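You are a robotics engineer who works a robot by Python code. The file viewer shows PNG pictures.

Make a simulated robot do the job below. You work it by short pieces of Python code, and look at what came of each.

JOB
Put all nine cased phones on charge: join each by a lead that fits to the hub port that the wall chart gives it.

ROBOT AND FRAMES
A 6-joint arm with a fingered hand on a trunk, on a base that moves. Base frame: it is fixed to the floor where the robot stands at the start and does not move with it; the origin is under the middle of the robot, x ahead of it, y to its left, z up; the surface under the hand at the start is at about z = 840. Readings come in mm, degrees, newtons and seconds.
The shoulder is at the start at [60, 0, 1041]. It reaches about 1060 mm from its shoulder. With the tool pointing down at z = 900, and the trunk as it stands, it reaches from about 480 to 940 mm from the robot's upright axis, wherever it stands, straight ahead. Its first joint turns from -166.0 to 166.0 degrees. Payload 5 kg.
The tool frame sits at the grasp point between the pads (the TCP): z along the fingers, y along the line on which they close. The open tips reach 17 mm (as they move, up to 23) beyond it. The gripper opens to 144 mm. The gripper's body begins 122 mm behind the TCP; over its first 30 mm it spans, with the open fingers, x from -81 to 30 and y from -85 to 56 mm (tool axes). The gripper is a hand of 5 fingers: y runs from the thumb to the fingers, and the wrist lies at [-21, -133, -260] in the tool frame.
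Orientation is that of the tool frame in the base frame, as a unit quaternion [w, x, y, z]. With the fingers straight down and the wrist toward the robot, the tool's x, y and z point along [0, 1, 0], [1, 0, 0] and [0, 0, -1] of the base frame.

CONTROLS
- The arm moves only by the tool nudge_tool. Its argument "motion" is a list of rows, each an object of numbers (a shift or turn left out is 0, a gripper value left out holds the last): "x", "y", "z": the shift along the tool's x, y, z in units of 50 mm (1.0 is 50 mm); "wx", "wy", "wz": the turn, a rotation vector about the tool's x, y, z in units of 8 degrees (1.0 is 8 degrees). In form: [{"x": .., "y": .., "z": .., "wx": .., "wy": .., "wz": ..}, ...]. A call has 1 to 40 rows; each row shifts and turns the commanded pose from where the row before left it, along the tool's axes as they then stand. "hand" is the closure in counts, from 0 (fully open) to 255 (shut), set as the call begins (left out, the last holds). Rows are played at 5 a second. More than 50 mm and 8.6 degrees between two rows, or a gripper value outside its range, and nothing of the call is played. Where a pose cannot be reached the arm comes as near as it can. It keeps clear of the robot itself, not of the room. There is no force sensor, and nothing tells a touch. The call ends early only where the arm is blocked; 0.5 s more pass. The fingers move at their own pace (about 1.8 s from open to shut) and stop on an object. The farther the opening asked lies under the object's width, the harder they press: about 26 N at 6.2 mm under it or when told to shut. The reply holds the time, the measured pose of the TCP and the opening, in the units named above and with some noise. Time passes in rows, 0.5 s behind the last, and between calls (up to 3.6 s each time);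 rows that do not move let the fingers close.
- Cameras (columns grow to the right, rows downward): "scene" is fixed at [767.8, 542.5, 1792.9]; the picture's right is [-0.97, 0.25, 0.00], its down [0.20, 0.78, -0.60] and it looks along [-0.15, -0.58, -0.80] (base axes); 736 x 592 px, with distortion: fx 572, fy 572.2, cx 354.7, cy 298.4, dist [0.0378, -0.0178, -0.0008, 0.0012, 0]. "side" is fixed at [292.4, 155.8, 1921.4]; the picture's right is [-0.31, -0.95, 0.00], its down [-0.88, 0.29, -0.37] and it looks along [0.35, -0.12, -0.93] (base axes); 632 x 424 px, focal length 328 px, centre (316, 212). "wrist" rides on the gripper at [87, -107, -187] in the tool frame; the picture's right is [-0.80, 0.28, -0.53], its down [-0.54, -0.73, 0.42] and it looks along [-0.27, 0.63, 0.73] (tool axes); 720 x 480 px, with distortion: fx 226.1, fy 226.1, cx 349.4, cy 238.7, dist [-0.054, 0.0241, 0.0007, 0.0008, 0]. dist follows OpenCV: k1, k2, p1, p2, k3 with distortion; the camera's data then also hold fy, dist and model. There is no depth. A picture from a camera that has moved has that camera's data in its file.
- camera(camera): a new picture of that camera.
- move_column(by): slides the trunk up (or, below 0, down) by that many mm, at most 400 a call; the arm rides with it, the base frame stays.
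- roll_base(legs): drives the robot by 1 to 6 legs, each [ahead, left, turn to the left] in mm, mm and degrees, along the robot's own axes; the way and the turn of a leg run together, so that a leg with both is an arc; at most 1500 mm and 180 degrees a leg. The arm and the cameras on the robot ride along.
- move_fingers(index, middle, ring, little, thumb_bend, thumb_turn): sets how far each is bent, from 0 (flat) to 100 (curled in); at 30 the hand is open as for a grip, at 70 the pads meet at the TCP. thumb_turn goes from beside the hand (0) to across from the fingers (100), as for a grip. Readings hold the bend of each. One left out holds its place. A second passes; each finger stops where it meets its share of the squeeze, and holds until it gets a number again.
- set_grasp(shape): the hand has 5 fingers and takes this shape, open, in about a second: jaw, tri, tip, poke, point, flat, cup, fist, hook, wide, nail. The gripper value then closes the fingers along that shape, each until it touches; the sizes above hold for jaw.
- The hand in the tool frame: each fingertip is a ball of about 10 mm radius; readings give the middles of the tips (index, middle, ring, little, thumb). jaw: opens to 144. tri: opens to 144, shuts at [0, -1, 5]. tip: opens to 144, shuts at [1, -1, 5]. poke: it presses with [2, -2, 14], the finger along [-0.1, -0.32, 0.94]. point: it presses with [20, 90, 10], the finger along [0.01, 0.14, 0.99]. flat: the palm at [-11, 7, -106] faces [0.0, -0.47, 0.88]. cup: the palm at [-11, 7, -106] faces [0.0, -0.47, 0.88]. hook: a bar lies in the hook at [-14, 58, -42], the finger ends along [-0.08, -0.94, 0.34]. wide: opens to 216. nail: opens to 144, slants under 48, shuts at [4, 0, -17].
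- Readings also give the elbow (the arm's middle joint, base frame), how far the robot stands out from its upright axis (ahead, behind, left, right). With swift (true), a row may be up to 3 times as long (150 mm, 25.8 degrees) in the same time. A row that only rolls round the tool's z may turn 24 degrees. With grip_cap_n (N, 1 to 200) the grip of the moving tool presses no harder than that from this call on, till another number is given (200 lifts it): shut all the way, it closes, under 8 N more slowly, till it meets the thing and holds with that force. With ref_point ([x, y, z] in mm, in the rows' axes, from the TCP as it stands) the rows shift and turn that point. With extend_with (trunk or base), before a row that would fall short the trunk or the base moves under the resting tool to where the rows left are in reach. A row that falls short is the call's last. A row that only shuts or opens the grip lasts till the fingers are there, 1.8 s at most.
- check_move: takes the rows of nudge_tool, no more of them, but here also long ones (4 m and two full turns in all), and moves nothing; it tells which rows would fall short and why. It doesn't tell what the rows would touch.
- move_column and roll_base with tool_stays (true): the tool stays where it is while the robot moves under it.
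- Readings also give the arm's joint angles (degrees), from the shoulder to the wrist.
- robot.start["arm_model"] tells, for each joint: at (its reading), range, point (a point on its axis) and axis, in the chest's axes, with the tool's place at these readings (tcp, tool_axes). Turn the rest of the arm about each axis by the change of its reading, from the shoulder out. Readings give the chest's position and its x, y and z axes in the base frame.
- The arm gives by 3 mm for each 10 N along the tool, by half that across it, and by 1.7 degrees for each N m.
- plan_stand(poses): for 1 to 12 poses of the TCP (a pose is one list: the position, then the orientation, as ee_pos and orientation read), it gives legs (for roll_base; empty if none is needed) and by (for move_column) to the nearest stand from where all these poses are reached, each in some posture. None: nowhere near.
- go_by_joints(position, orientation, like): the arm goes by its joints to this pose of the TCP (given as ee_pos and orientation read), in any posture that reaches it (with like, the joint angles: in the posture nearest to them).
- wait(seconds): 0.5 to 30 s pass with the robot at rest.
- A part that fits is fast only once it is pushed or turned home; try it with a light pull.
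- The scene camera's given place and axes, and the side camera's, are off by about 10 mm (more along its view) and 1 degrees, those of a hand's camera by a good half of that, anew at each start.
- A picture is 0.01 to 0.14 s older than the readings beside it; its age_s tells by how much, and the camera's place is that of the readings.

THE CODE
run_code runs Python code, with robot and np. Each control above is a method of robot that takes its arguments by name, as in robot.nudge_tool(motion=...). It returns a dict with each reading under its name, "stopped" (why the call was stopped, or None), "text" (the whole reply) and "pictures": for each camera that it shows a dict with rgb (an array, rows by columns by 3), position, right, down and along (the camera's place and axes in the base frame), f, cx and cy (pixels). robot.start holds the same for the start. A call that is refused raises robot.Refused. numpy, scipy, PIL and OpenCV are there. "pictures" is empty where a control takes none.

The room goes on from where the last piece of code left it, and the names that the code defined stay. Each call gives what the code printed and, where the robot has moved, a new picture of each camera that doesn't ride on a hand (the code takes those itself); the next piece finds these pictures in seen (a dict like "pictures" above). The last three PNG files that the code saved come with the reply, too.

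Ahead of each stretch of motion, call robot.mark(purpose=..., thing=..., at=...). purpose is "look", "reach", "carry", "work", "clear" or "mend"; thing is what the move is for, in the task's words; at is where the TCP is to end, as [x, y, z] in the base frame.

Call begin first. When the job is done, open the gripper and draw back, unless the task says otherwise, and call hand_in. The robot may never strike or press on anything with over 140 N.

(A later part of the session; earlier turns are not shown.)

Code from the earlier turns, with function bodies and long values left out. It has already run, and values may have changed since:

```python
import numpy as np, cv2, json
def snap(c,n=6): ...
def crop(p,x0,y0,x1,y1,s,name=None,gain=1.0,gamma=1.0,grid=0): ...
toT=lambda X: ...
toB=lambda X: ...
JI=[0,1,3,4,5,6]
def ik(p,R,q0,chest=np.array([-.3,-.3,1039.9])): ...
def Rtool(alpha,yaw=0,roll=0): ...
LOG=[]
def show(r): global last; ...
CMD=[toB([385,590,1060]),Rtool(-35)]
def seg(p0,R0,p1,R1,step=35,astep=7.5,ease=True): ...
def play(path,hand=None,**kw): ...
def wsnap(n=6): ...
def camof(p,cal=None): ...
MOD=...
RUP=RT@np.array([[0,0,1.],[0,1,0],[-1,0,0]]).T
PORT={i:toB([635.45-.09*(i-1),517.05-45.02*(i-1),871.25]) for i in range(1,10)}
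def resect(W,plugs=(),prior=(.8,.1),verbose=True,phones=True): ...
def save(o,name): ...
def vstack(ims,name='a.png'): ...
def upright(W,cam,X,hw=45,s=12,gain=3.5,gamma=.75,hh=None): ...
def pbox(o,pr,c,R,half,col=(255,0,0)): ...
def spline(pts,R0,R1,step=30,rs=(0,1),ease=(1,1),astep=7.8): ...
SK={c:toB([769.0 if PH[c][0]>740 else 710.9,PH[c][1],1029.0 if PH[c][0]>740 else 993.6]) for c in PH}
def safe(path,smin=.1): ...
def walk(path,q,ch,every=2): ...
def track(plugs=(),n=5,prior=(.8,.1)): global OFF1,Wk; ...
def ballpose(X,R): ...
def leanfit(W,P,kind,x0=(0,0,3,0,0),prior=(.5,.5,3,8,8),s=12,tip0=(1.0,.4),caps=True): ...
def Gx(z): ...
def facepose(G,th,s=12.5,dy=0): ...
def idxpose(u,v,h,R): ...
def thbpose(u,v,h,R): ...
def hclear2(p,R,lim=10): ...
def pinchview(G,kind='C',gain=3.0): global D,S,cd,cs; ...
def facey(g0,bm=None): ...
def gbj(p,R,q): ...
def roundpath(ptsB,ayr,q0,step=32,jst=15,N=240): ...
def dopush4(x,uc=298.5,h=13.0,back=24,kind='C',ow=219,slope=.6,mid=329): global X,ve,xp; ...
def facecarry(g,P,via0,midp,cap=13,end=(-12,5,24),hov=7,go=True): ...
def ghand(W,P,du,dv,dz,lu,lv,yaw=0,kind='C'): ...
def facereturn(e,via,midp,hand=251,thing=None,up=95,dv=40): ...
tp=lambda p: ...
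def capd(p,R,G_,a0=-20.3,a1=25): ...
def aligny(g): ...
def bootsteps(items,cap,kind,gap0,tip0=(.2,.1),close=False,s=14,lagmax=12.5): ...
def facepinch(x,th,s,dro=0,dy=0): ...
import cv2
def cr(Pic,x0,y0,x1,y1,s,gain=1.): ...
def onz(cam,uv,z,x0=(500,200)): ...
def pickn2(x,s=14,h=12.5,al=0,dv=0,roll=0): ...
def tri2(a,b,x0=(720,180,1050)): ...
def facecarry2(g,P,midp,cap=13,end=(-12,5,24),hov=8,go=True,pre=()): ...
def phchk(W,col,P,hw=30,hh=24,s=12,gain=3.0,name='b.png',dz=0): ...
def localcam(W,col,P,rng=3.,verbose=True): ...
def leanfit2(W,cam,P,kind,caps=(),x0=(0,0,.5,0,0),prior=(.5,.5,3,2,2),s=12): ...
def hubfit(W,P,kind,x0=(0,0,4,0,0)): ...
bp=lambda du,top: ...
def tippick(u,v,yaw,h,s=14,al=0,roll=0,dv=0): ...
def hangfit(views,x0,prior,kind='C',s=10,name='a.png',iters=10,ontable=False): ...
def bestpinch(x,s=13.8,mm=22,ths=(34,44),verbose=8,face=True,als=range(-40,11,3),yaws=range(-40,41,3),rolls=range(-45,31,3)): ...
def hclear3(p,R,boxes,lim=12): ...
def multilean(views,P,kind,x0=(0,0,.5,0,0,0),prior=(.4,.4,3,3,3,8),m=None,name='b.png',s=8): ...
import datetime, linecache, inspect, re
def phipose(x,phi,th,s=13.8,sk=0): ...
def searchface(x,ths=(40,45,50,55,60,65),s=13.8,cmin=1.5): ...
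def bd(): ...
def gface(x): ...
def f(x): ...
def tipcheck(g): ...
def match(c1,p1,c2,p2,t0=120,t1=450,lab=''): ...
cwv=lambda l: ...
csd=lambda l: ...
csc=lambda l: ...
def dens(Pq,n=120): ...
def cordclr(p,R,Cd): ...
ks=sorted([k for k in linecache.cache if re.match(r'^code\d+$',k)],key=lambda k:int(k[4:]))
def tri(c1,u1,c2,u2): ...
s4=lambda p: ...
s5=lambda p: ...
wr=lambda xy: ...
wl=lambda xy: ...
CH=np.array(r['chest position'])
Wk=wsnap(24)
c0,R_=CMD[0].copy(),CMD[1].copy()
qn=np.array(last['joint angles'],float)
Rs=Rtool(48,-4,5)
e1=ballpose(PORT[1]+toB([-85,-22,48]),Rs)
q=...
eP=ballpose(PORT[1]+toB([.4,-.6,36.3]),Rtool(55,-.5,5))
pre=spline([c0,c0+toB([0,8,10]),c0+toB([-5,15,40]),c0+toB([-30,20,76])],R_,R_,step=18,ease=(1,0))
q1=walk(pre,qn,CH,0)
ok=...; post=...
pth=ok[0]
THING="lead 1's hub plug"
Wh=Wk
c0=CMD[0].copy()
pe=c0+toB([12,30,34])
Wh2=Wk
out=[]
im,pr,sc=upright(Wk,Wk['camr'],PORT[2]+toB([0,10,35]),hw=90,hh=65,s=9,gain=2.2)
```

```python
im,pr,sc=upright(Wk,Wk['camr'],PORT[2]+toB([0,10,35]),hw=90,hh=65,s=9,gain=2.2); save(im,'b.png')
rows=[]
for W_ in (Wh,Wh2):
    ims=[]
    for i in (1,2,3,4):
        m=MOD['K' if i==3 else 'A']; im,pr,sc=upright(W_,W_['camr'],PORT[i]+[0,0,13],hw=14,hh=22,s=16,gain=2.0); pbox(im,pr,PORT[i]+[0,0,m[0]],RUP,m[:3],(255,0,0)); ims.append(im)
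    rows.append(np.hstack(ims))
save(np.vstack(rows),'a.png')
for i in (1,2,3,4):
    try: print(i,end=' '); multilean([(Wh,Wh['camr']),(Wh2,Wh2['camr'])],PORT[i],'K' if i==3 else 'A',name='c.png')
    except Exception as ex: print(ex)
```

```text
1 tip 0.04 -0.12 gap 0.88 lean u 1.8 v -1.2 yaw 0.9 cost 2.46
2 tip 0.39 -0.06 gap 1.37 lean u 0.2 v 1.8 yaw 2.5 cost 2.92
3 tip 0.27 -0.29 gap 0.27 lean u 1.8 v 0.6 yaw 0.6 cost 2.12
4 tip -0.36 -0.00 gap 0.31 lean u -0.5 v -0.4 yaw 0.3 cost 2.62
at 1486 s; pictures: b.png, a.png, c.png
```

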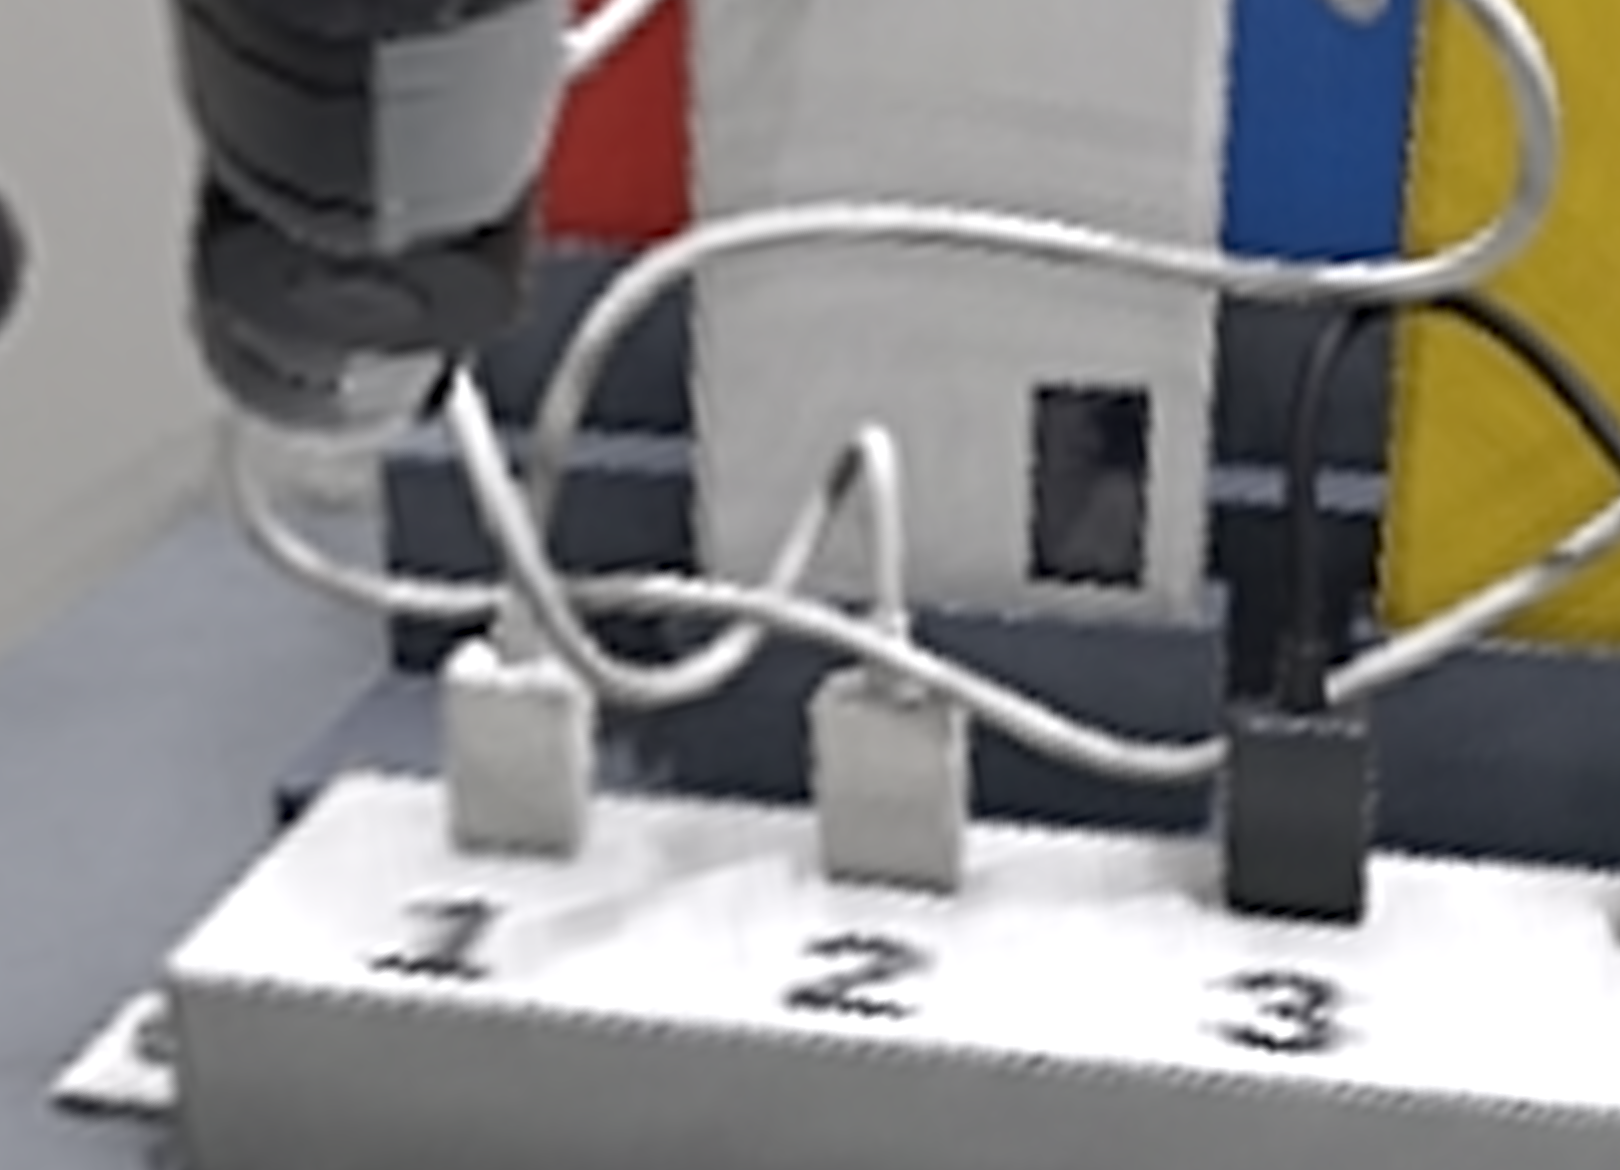

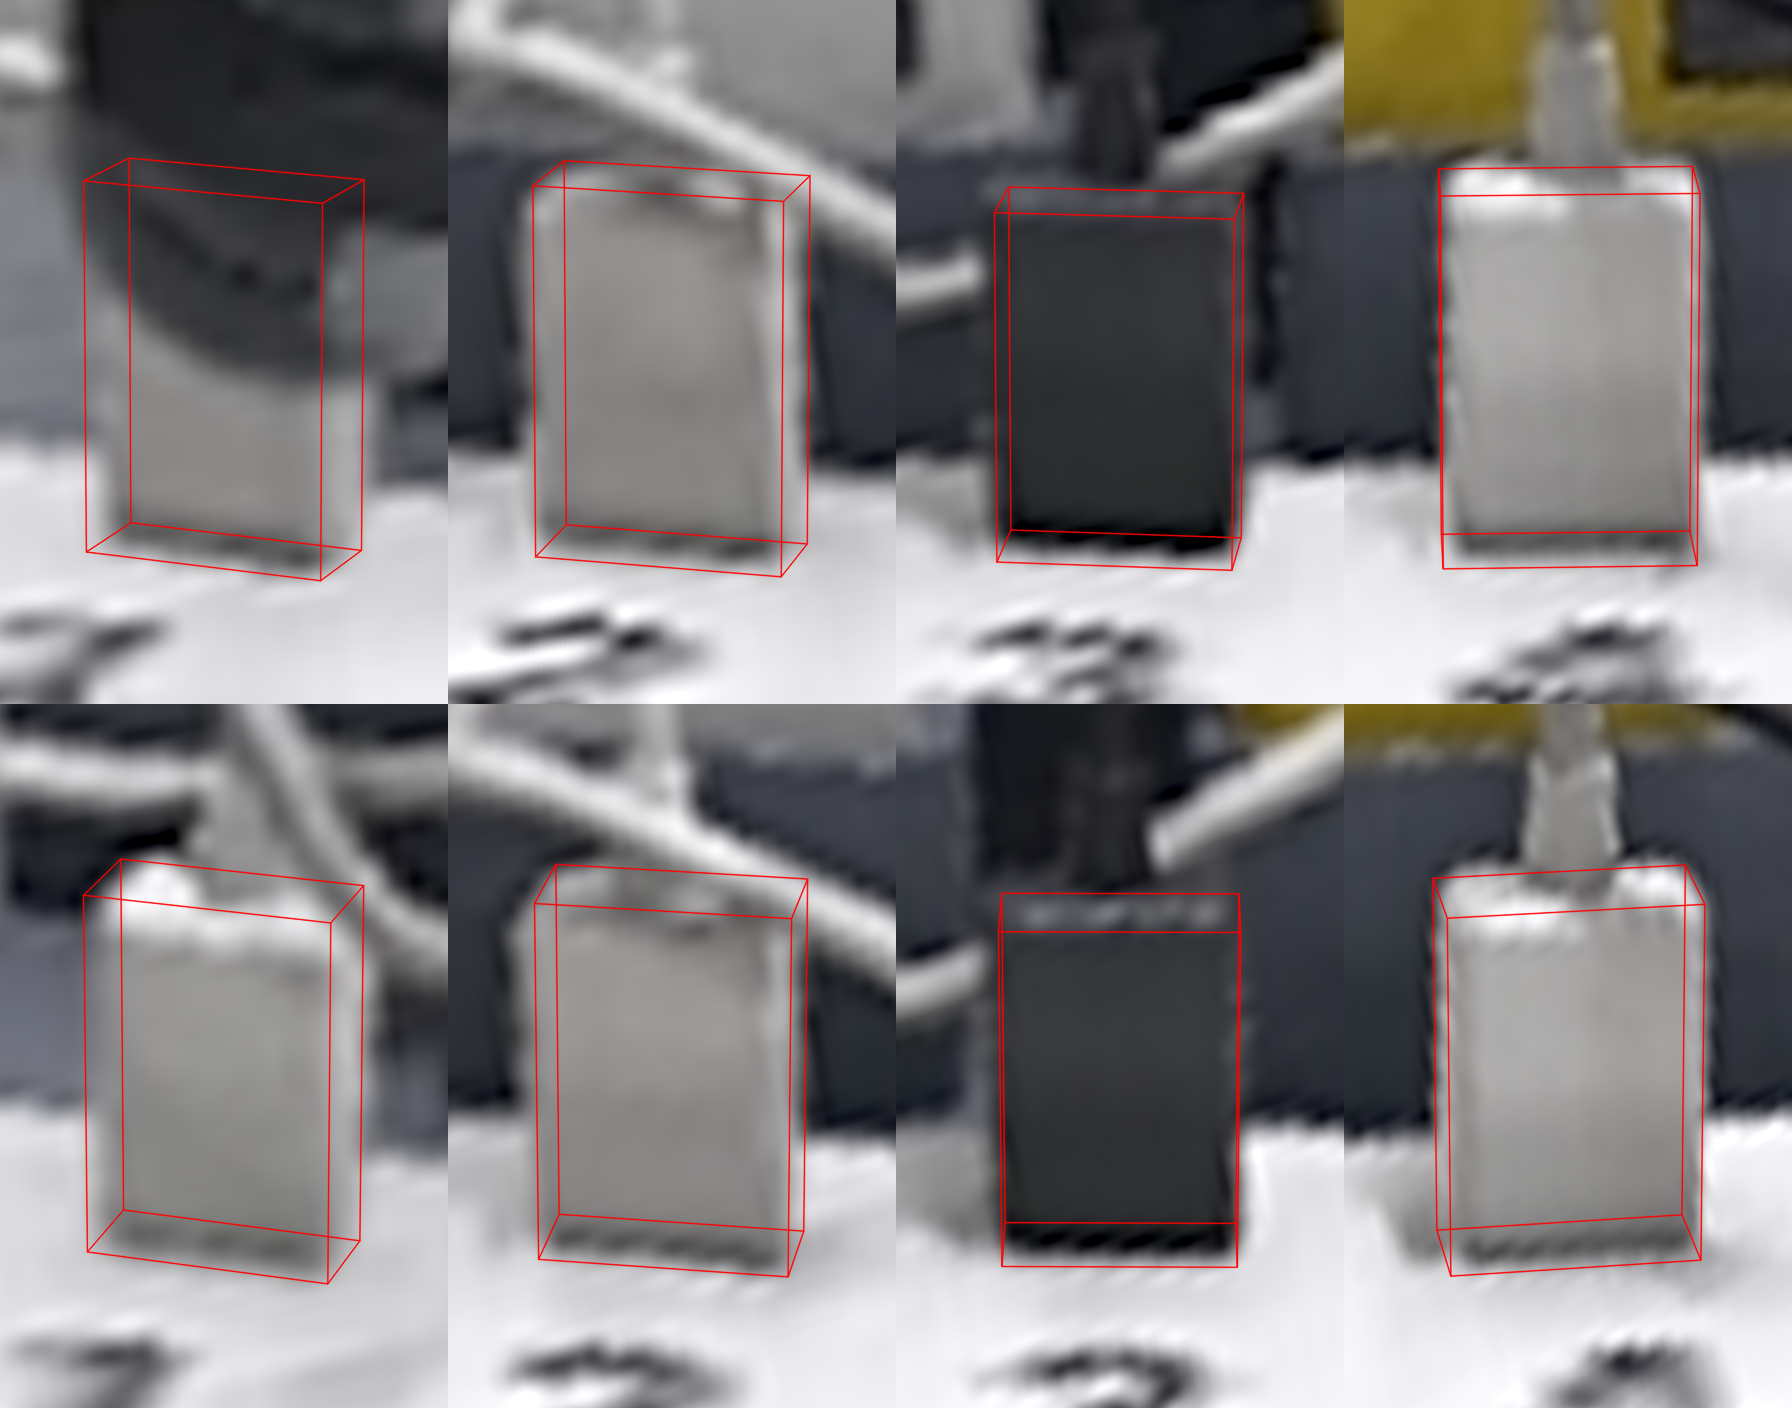

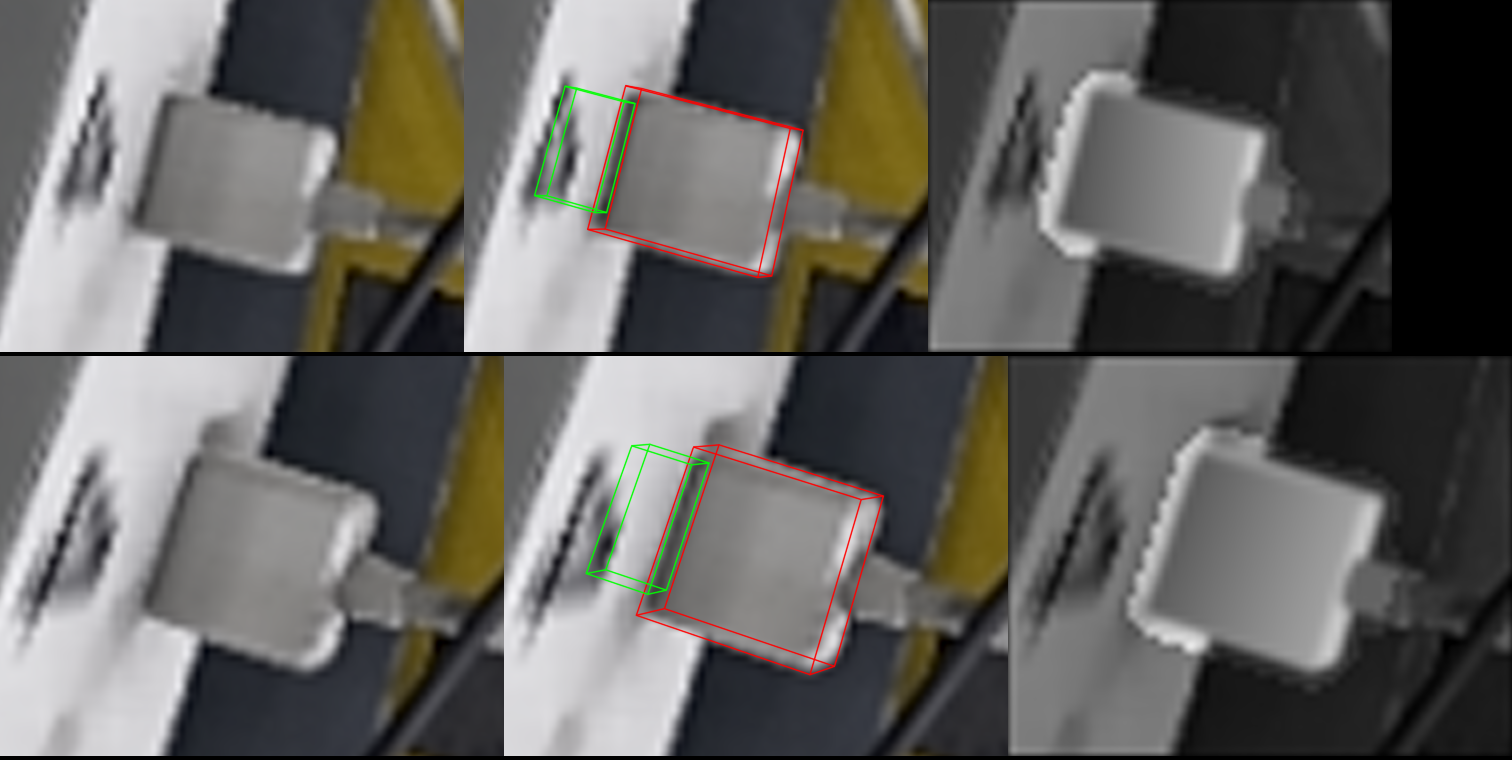

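```python
for i in range(1,10):
    ll=[l for l in LOG if 'cmd' in l and np.linalg.norm((np.array(l['ee_pos'])-PORT[i])[:2])<14 and l['ee_pos'][2]<PORT[i][2]+48]
    if not ll: print(i,'none'); continue
    t1=ll[-1]['t']; ll=[l for l in ll if l['t']>t1-25]
    print(i,[(l['t'],round(l['ee_pos'][2]-PORT[i][2],1),round(float(l['ee_pos'][2]-l['cmd'][0][2]),1),l['gripper_width']) for l in ll[-9:]])
hy=[k for k in ks if "PORT[1]" in ''.join(linecache.cache[k][2]) and int(k[4:])>500]; print(hy)
```

```text
1 [(487.5, np.float64(37.2), -0.1, 0.0), (488.6, np.float64(30.2), 0.4, 0.0), (489.4, np.float64(27.1), 2.8, 0.0), (490.3, np.float64(23.1), 2.3, 0.0), (491.5, np.float64(16.4), 3.5, 0.0), (492.2, np.float64(16.5), 6.6, 0.0), (493.7, np.float64(17.0), -1.8, 0.0), (494.5, np.float64(17.5), 0.2, 7.3)]
2 [(166.3, np.float64(36.5), -2.0, 13.6), (167.3, np.float64(29.5), 1.2, 13.7), (168.5, np.float64(27.6), 0.6, 12.8), (169.4, np.float64(26.5), 3.4, 12.8), (170.4, np.float64(25.6), 6.6, 12.8), (171.2, np.float64(23.8), 4.7, 12.9), (172.1, np.float64(19.4), 4.3, 13.0), (173.0, np.float64(22.0), -1.8, 12.9), (173.9, np.float64(22.5), 0.2, 20.7)]
3 [(857.8, np.float64(31.0), 1.3, 11.9), (859.0, np.float64(29.0), 2.1, 11.9), (860.4, np.float64(23.0), 1.8, 11.9), (861.2, np.float64(22.4), 4.7, 11.9), (861.9, np.float64(21.4), 6.1, 11.9), (863.7, np.float64(41.4), 1.9, 18.2), (866.4, np.float64(33.1), 9.2, 0.2)]
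4 [(760.2, np.float64(30.0), 0.0, 12.2), (761.8, np.float64(24.0), 1.7, 12.2), (762.7, np.float64(20.8), 3.9, 12.7), (765.2, np.float64(39.2), -0.4, 20.4), (768.1, np.float64(33.1), 7.5, 2.0)]
5 [(735.5, np.float64(31.0), 0.6, 12.3), (737.2, np.float64(23.6), 1.4, 11.2), (737.6, np.float64(23.2), 4.2, 11.2), (738.2, np.float64(21.4), 4.5, 11.0), (738.6, np.float64(20.9), 5.6, 11.0), (739.0, np.float64(20.0), 4.4, 11.0), (741.3, np.float64(39.5), -0.0, 18.7), (744.2, np.float64(32.8), 7.2, 0.5)]
6 [(709.6, np.float64(26.9), 0.5, 14.6), (710.2, np.float64(26.2), 0.5, 14.8), (710.9, np.float64(24.0), 1.2, 14.8), (711.9, np.float64(28.4), 0.6, 13.5), (713.6, np.float64(22.8), 0.7, 13.1), (714.2, np.float64(20.1), 1.1, 14.3), (714.7, np.float64(19.5), 2.9, 14.2), (717.1, np.float64(41.0), 1.5, 18.7), (720.0, np.float64(32.0), 6.5, 1.7)]
7 [(617.5, np.float64(17.4), 5.5, 10.2), (618.3, np.float64(17.0), 5.1, 9.9), (618.9, np.float64(17.9), 0.5, 10.4), (621.0, np.float64(23.4), -2.0, 20.0), (621.9, np.float64(40.9), -0.0, 20.5), (623.4, np.float64(40.5), 1.6, 3.2), (624.1, np.float64(38.8), 3.9, 1.3), (624.8, np.float64(34.2), 3.9, 0.6), (625.3, np.float64(33.5), 6.7, 0.7)]
8 [(539.7, np.float64(32.4), 0.7, 10.5), (559.2, np.float64(36.6), 0.4, 0.2), (560.6, np.float64(28.0), 2.9, 0.3), (561.7, np.float64(26.2), 1.2, 0.6), (562.7, np.float64(23.8), 5.7, 0.5), (563.3, np.float64(19.0), 6.0, 0.5), (563.8, np.float64(18.8), 7.7, 0.5), (564.5, np.float64(20.1), -0.4, 0.6)]
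9 [(1251.5, np.float64(40.0), 2.3, 15.8), (1254.7, np.float64(30.9), 9.0, 2.5), (1255.7, np.float64(27.6), 6.8, 1.8), (1257.1, np.float64(27.0), 8.3, 5.6), (1258.0, np.float64(34.5), 2.6, 11.7)]
[]
at 1486 s; pictures: none, as the robot has not moved
```

```python
for c in ('white','pink','orange','yellow','purple'):
    ll=[l for l in LOG if 'cmd' in l and np.linalg.norm((np.array(l['ee_pos'])-SK[c])[:2])<16 and l['ee_pos'][2]<SK[c][2]+55]
    print(c,[(l['t'],float(round(l['ee_pos'][2]-SK[c][2],1)),round(float(l['ee_pos'][2]-l['cmd'][0][2]),1),l['gripper_width']) for l in ll[-13:]])
cands={}
for k,v in list(globals().items()):
    if isinstance(v,dict) and v.get('cam')=='wrist' and 'read' in v and 'camr' in v and v['read']['t']>1100: cands[id(v)]=(k,v)
rows=[]
for c in ('pink','orange'):
    vs=[]
    for k,v in cands.values():
        uv=np.ravel(v['camr'].proj(SK[c]+[0,0,12])); dist=np.linalg.norm(v['camr'].pos-SK[c]); fw=(SK[c]-v['camr'].pos)@v['along']
        if 20<uv[0]<700 and 20<uv[1]<460 and dist<480 and fw>0: vs.append((dist,k,v))
    vs.sort(key=lambda a:a[0]); print(c,[(k,int(d_),v['read']['t']) for d_,k,v in vs]); ims=[]
    for d_,k,v in vs[:4]:
        im,pr,sc=upright(v,v['camr'],SK[c]+[0,0,14],hw=16,hh=24,s=14,gain=2.4); m=MOD['C']; pbox(im,pr,SK[c]+[0,0,m[0]],RUP,m[:3],(255,0,0)); cv2.putText(im,k,(5,15),0,.5,(255,255,0),1); ims.append(im)
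    while len(ims)<4: ims.append(np.zeros((672,448,3),np.uint8))
    rows.append(np.hstack(ims))
save(np.vstack(rows),'a.png')
```

```text
white [(1332.7, 19.2, 8.9, 2.3), (1333.2, 18.9, 2.6, 2.3), (1333.6, 19.6, -0.7, 2.3), (1334.0, 19.9, -1.9, 2.3), (1334.6, 22.2, -1.1, 2.3), (1334.9, 22.0, 1.2, 2.3), (1335.6, 20.6, 2.3, 2.3), (1336.0, 20.1, 4.8, 2.3), (1336.5, 19.4, 7.1, 2.2), (1337.1, 19.2, 9.4, 2.2), (1337.7, 18.2, 10.1, 1.4), (1338.5, 20.1, 3.4, 1.3), (1339.7, 17.8, 1.1, 13.1)]
pink [(1036.6, 18.2, 3.6, 0.1), (1037.2, 17.8, 6.2, 0.1), (1037.8, 18.8, 9.7, 0.1), (1038.5, 16.7, 1.6, 2.1), (1039.5, 19.7, 1.8, 15.5), (1040.8, 19.2, 0.7, 4.5), (1041.6, 18.3, 3.2, 3.7), (1042.2, 17.8, 5.5, 4.3), (1042.7, 17.7, 6.9, 4.8), (1043.3, 16.9, 7.8, 5.3), (1043.8, 16.7, 9.2, 4.6), (1044.6, 15.9, 0.8, 11.0), (1045.6, 20.3, 0.2, 16.4)]
orange [(1087.8, 18.0, 5.5, 0.0), (1088.4, 17.2, 6.5, 0.0), (1089.0, 16.0, 6.9, 0.0), (1089.5, 14.2, 6.7, 0.0), (1090.1, 14.7, 2.8, 0.0), (1091.8, 14.3, 1.7, 17.0), (1092.4, 20.9, 1.2, 16.9), (1094.4, 20.4, 1.4, 4.7), (1095.1, 19.8, 5.6, 3.4), (1095.6, 19.9, 8.9, 2.8), (1096.3, 16.5, 7.7, 3.7), (1097.1, 15.6, -0.1, 12.1), (1098.0, 23.4, 1.7, 19.4)]
yellow [(887.7, 18.7, 6.5, 2.5), (889.4, 37.4, 0.7, 16.0), (890.9, 37.7, 1.0, 0.0), (891.6, 37.4, 4.2, 0.0), (892.2, 37.1, 6.9, 0.0), (892.5, 36.8, 8.6, 0.0), (893.2, 37.2, 9.8, 0.0), (893.4, 37.2, 11.3, 0.0), (893.9, 35.8, 9.4, 0.0), (894.6, 34.8, 8.4, 0.0), (895.2, 34.1, 9.2, 0.0), (895.7, 33.9, 10.4, 0.0), (897.0, 39.3, 1.6, 20.4)]
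purple [(1160.6, 31.8, 13.0, 0.1), (1161.2, 31.7, 13.3, 0.1), (1161.7, 31.9, 6.3, 0.1), (1162.6, 33.9, 2.3, 19.2), (1347.4, 21.2, 0.8, 14.8), (1349.1, 20.4, 0.5, 4.2), (1349.6, 20.6, 0.7, 2.7), (1350.2, 20.1, 3.7, 2.6), (1350.5, 20.1, 6.2, 2.6), (1351.0, 19.6, 7.7, 2.6), (1351.4, 19.1, 9.0, 2.9), (1352.2, 19.6, 0.9, 2.5), (1353.3, 20.5, 1.8, 18.5)]
pink [('Wp', 144, 1242.1), ('Wq', 201, 1353.3), ('W2', 241, 1141.7), ('Wb', 363, 1313.7), ('Wr0', 455, 1382.2), ('Wred', 456, 1478.4)]
orange [('W2', 190, 1141.7), ('Wp', 201, 1242.1), ('Wq', 277, 1353.3), ('Wb', 450, 1313.7)]
at 1486 s; pictures: a.png
```

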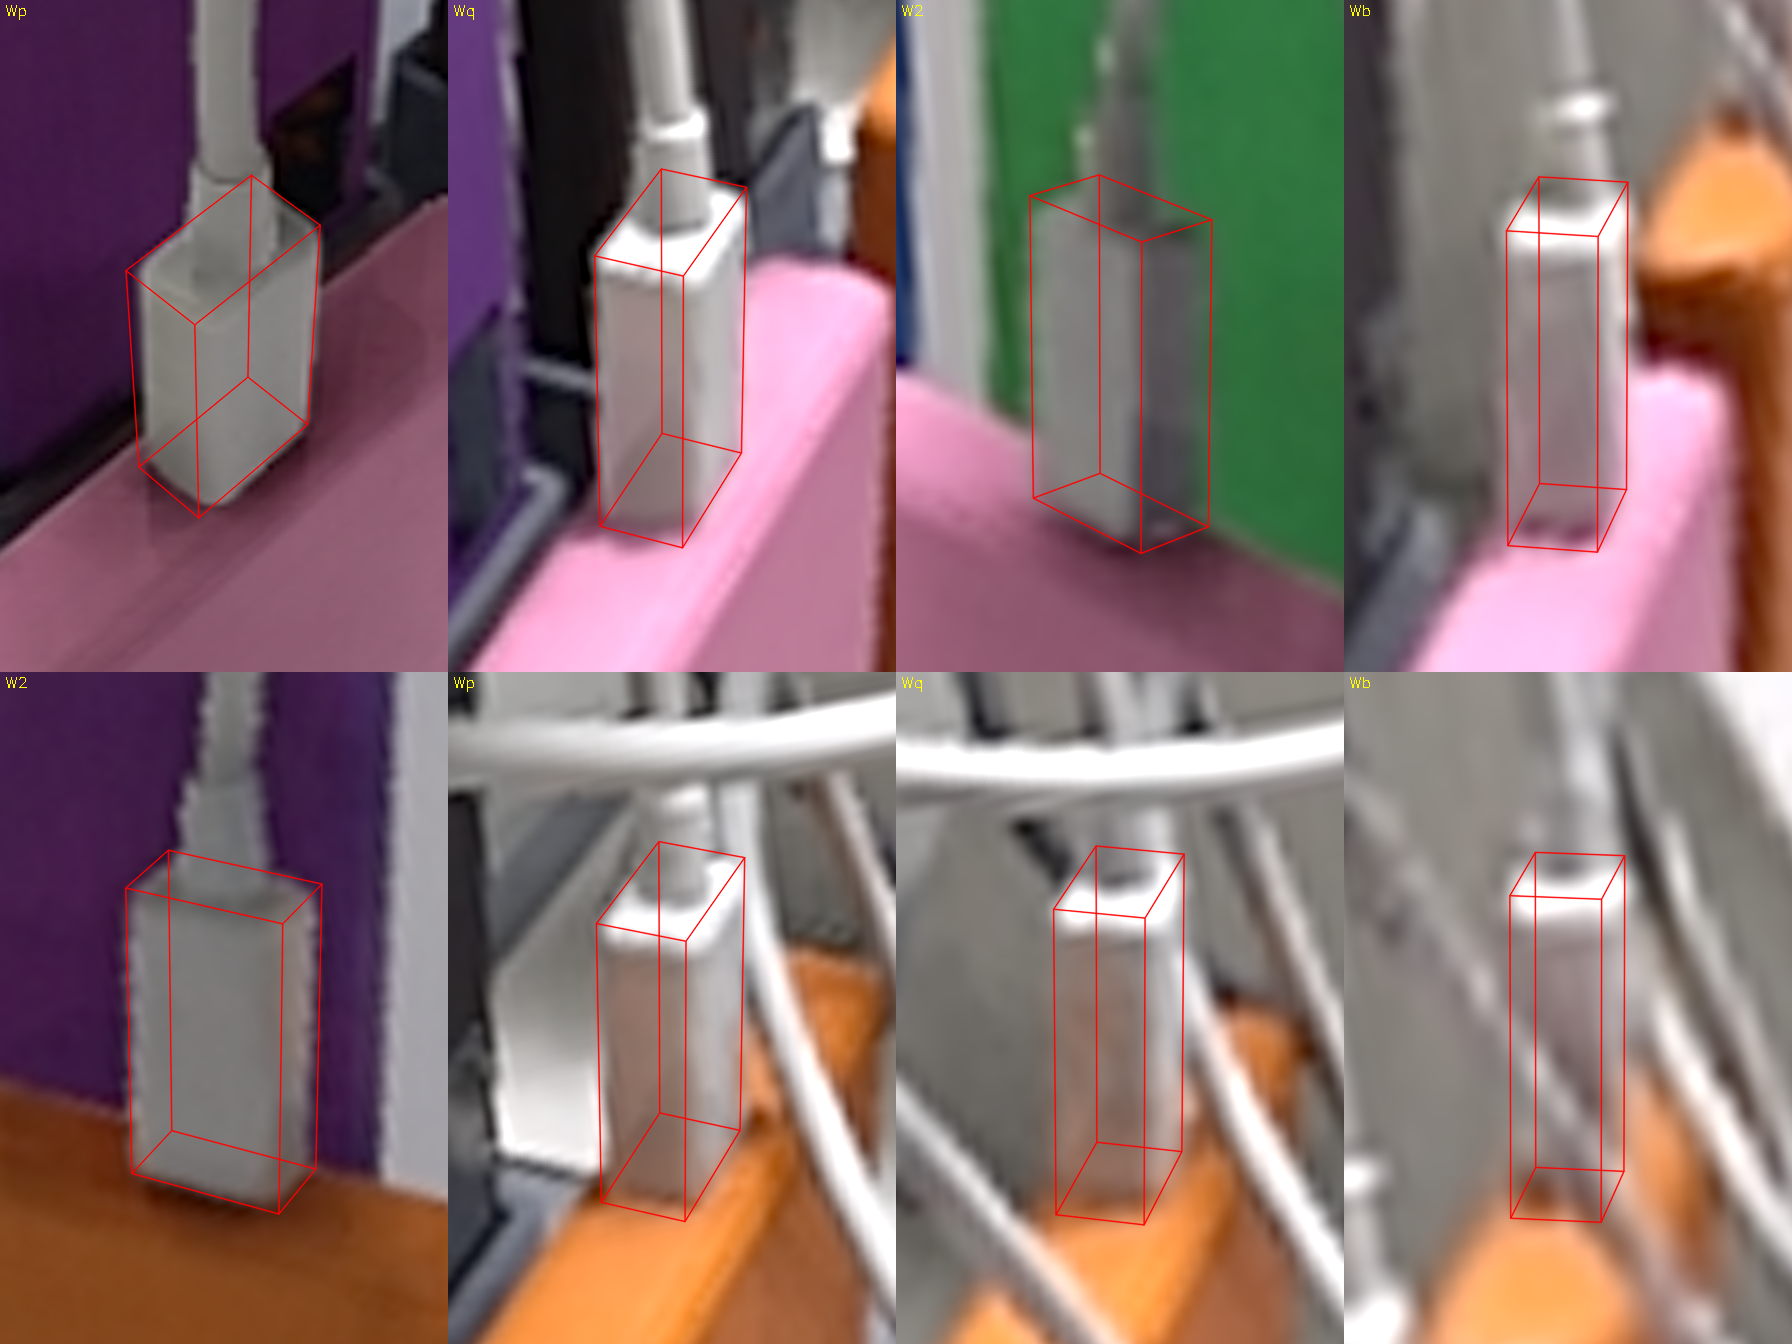

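```python
c0=CMD[0].copy(); qn=np.array(last['joint angles'],float)
path=spline([c0,toB([520,520,985]),toB([465,490,1030]),toB([420,460,1060])],CMD[1],Rtool(-2,0,8),step=22,rs=(0,.85),ease=(1,1))
walk(path,qn,CH,0); safe(path)
robot.mark(purpose='clear',thing='the leads',at=list(path[-1][0]))
play(path[:3],hand=224); play(path[3:]+[path[-1]]*3,hand=0,grip_cap_n=200)
r=show(robot.wait(seconds=2))
S=snap('scene',24); cs=camof(S); D=snap('side',20); cd=camof(D); Wk=wsnap(16)
save(crop(S,140,160,400,480,4.6,gain=1.1),'a.png'); save(crop(D,260,105,445,235,9.5),'b.png'); save(crop(Wk,150,130,720,480,3,gain=1.8),'c.png')
```

```text
min {'slab': 104, 'leg': 214, 'slip': 953, 'hub': 86, 'ph': 133, 'wall': 287, 'ph2': 187, 'cords': -14, 'base': 695, 'floor': 959}
   rows 12 jstep 23 smin 0.19 [   9.    3.  124. -106.  -71.  -31.] [ 26.  18. 138. -18. -34.  84.] cam z 1018
t 1487.3 T [528.179 521.124 979.6  ] alpha 37.9 y [0.048 0.994 0.097] w 18.8 stop None q [11.7, 11.2, 0.0, 138.4, -41.9, -36.4, -9.7] chest [119.0, 178.3, 1179.4]
   n 3 cmd [530.394 523.417 976.793] meas-cmd [-2.215 -2.294  2.807] rot [ 0.234 -0.066  0.234] tips [1.3, 18.3, 6.3] [-0.5, -20.4, 3.7]
t 1490.4 T [ 418.339  455.813 1063.7  ] alpha -2.2 y [-0.006  0.989  0.145] w 135.5 stop None q [27.1, 2.9, 0.0, 126.7, -105.9, -72.4, 84.1] chest [118.8, 178.1, 1179.4]
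   n 12 cmd [ 420.  460. 1060.] meas-cmd [-1.661 -4.187  3.7  ] rot [0.36  0.086 0.352] tips [0.7, 79.1, 5.0] [-0.3, -83.3, 2.5]
t 1492.6 T [ 418.339  455.813 1063.8  ] alpha -2.1 y [-0.004  0.989  0.148] w 135.5 stop None q [27.1, 2.8, 0.0, 126.7, -105.8, -72.3, 84.0] chest [118.8, 178.1, 1179.4]
at 1507 s; pictures: scene, side, a.png, b.png, c.png
```

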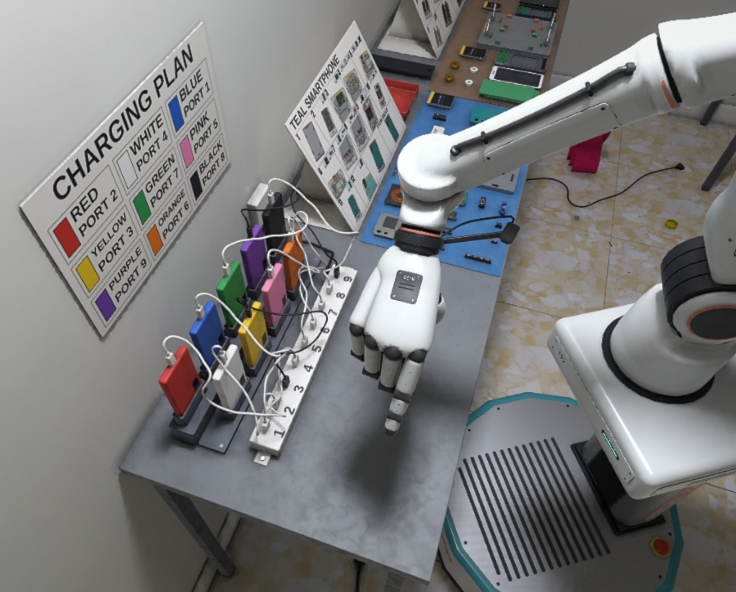

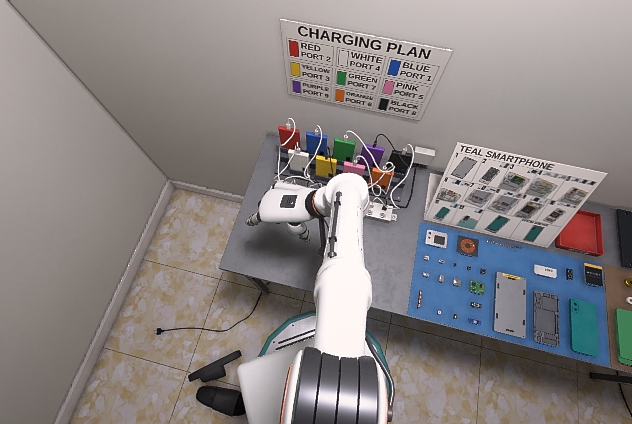

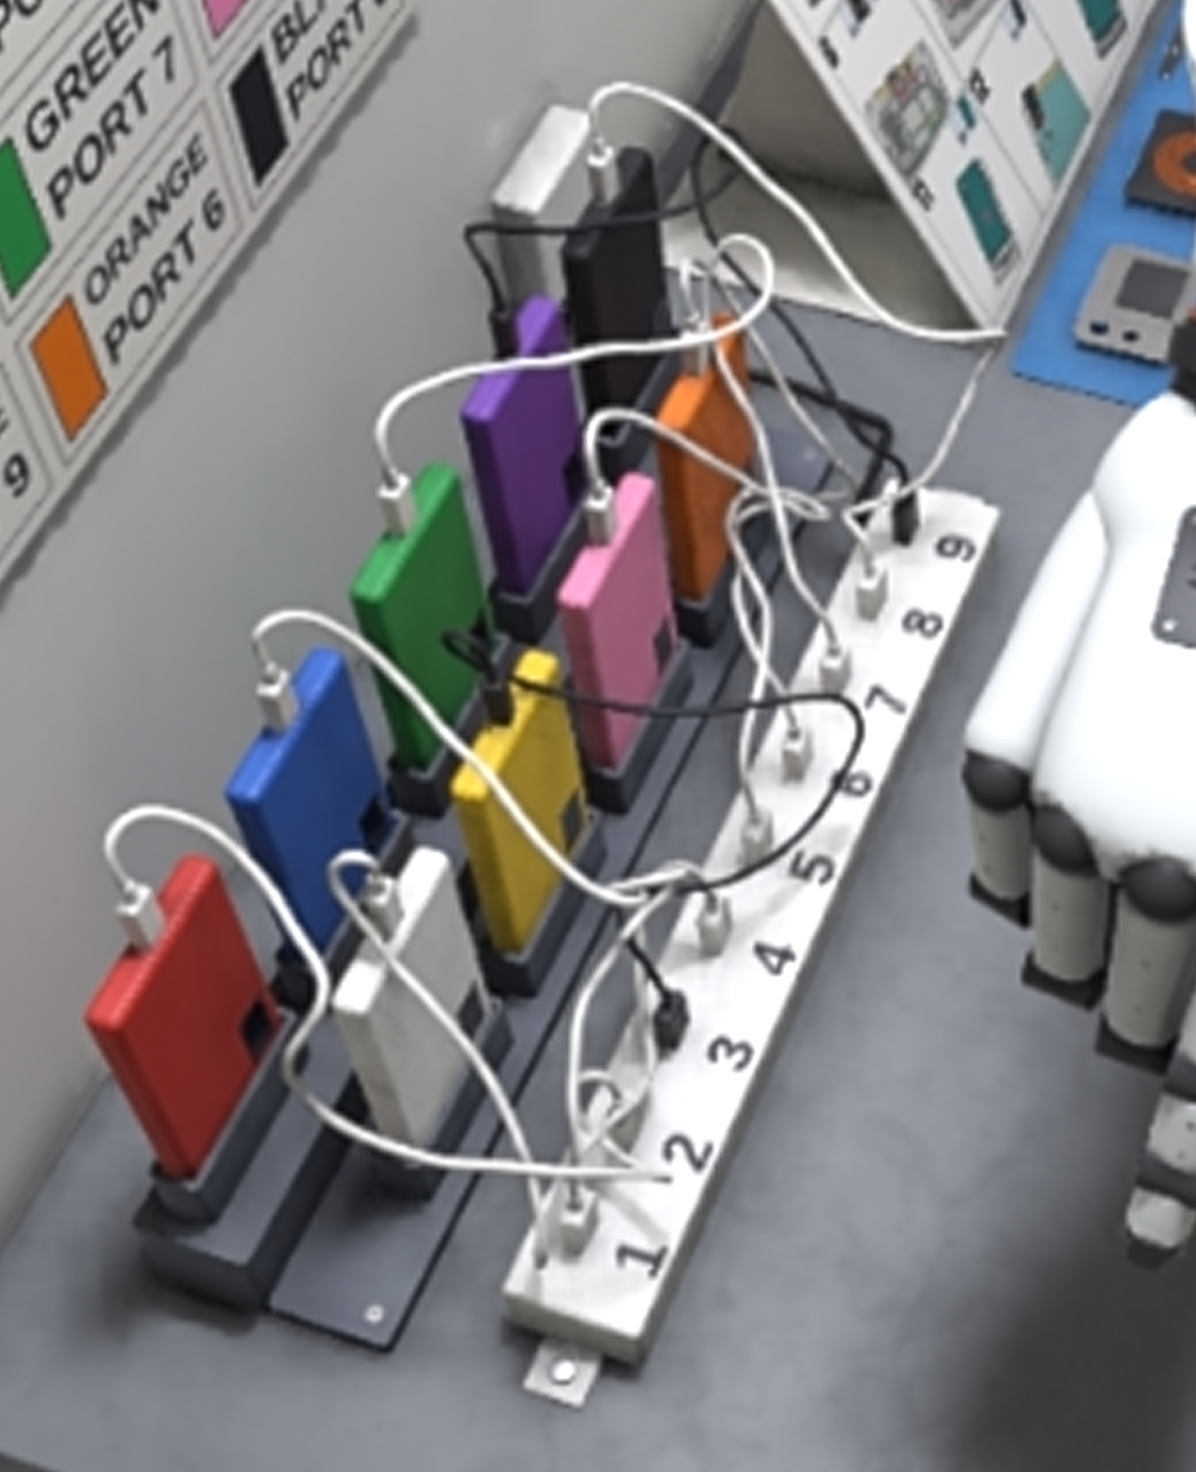

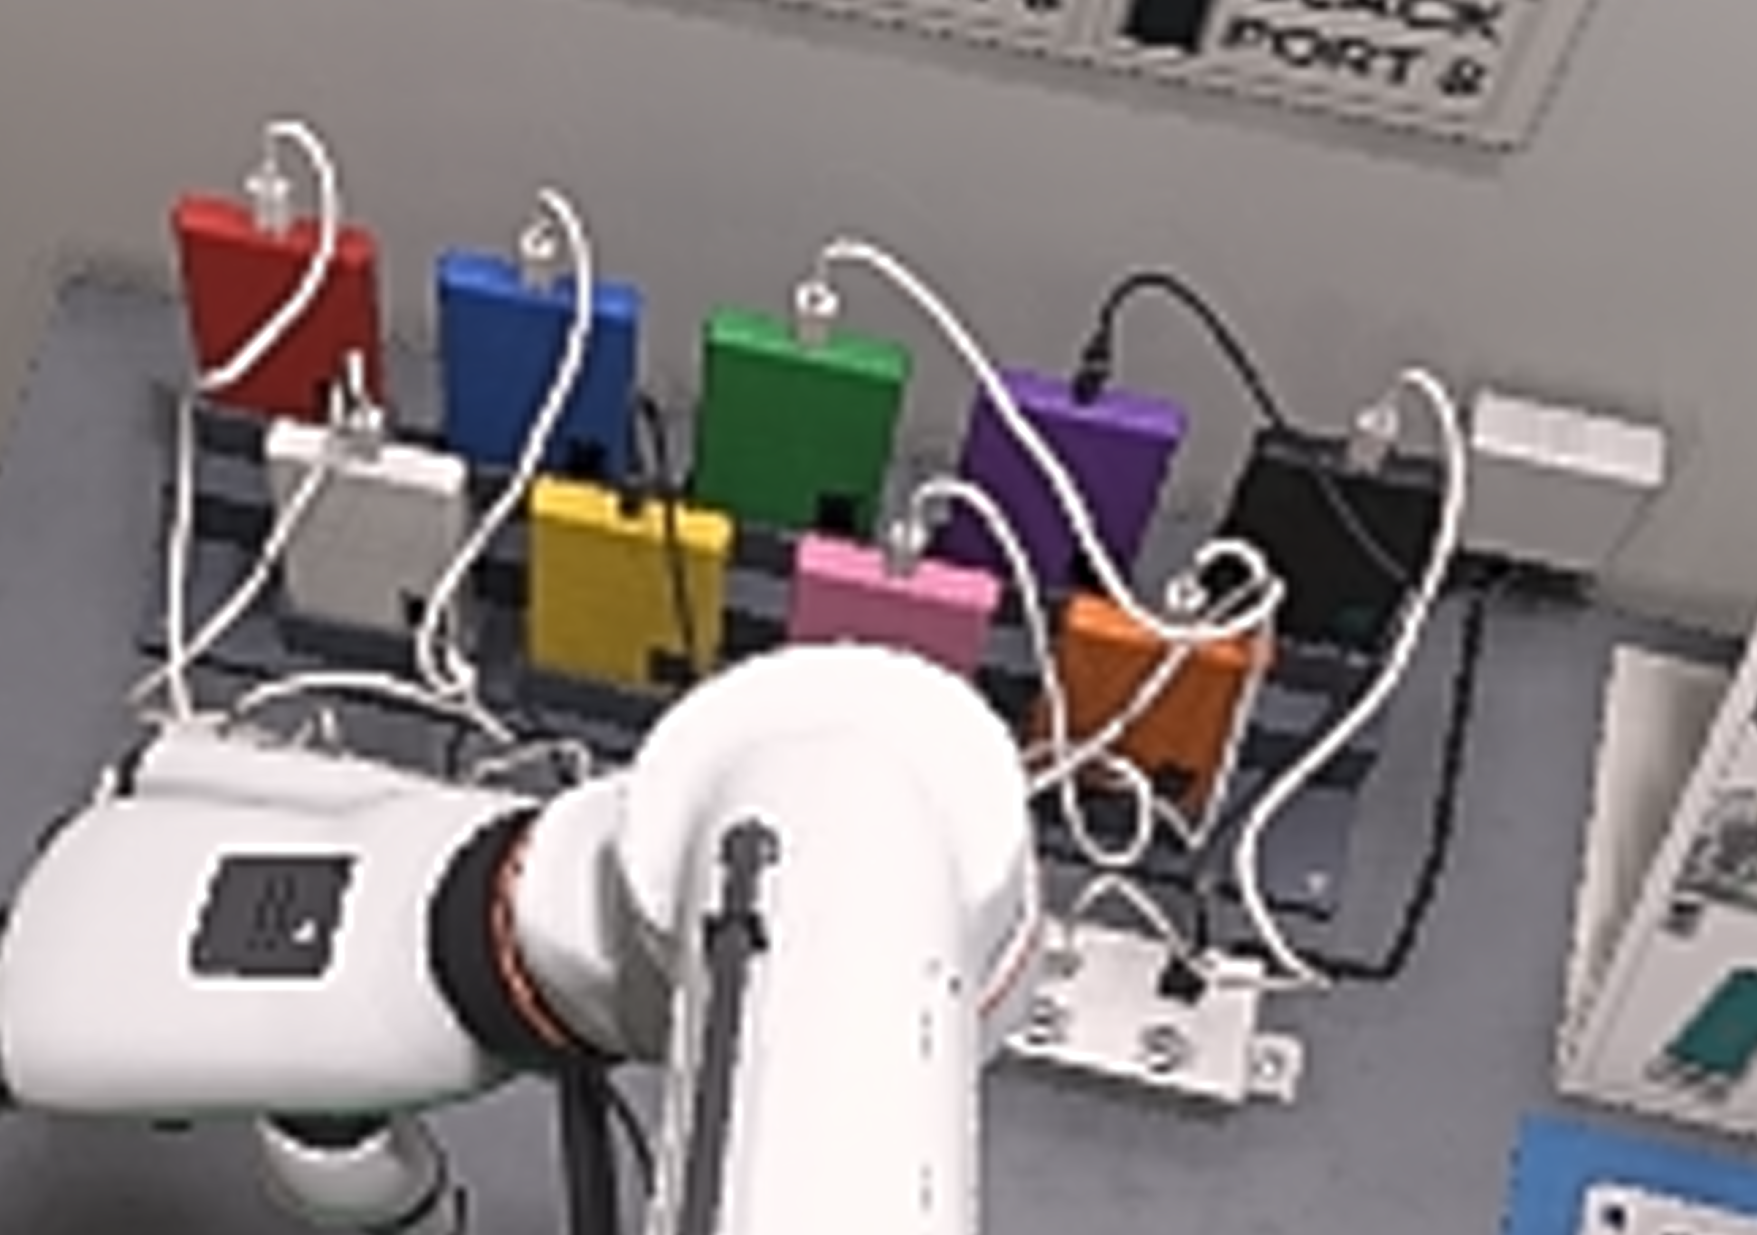

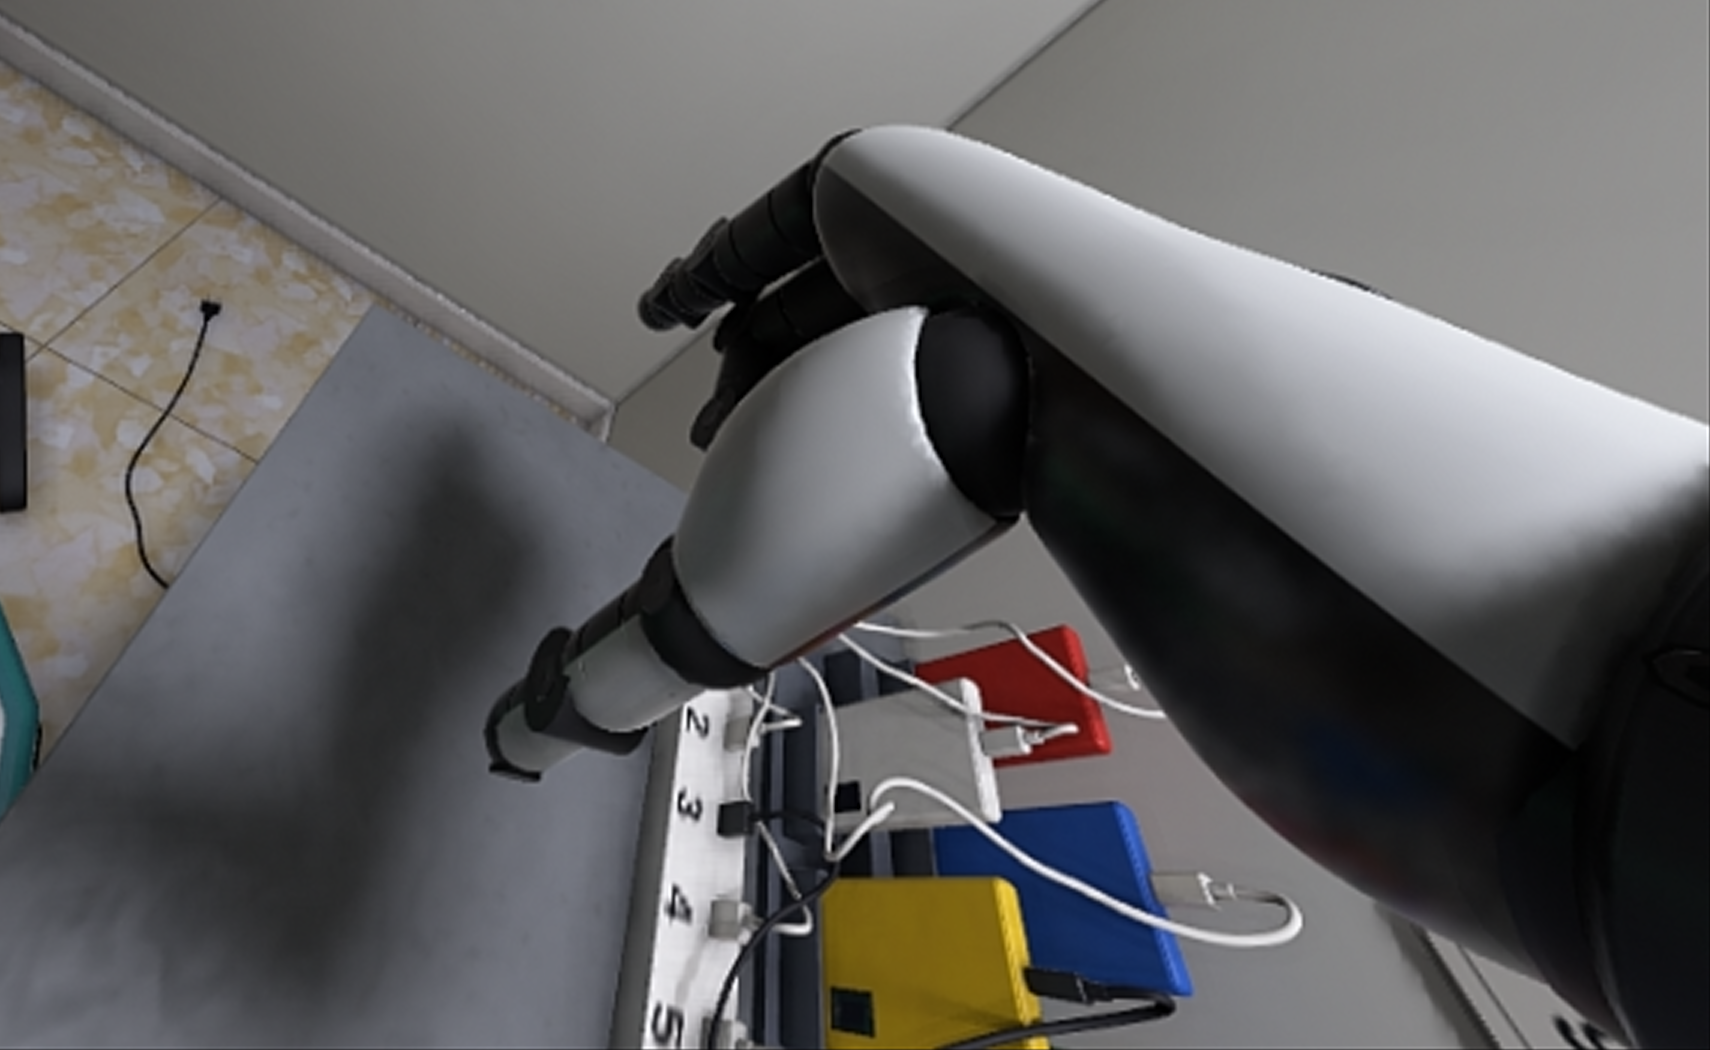

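```python
Wk=wsnap(30); resect(Wk); Wf=Wk; ims=[]
for c,k in (('red','C'),('white','C'),('blue','C'),('yellow','B')):
    m=MOD[k]; print(c,int(np.linalg.norm(Wk['camr'].pos-SK[c])),end=' ')
    try: leanfit(Wk,SK[c],k,x0=(0,0,0,0,0),tip0=(0,0),prior=(.5,.5,3,3,5))
    except Exception as ex: print('n/a')
    im,pr,sc=upright(Wk,Wk['camr'],SK[c]+[0,0,12],hw=16,hh=28,s=14,gain=3.0); o=im.copy(); pbox(o,pr,SK[c]+[0,0,m[0]],RUP,m[:3],(255,0,0)); ims.append(np.vstack([im,o]))
save(np.hstack(ims),'a.png')
```

```text
resect n 18 4 cost 34/151 d [-0.824 -0.939  0.315  0.057 -0.07   0.015] tool [ 418.396  456.098 1062.597] -cmd [ 0.057  0.286 -1.203] rot [-0.151  0.067  0.064]
red 522 tip -0.11 -0.39 gap 0.05 lean u -1.2 v -0.5 cost 2.33
white 474 tip -0.23 -0.15 gap -0.49 lean u -0.6 v -1.8 cost 2.01
blue 493 tip -0.09 0.22 gap -1.09 lean u -0.4 v 0.3 cost 1.98
yellow 451 tip -0.14 -0.02 gap -0.21 lean u 3.1 v -0.7 cost 1.59
at 1515 s; pictures: a.png
```

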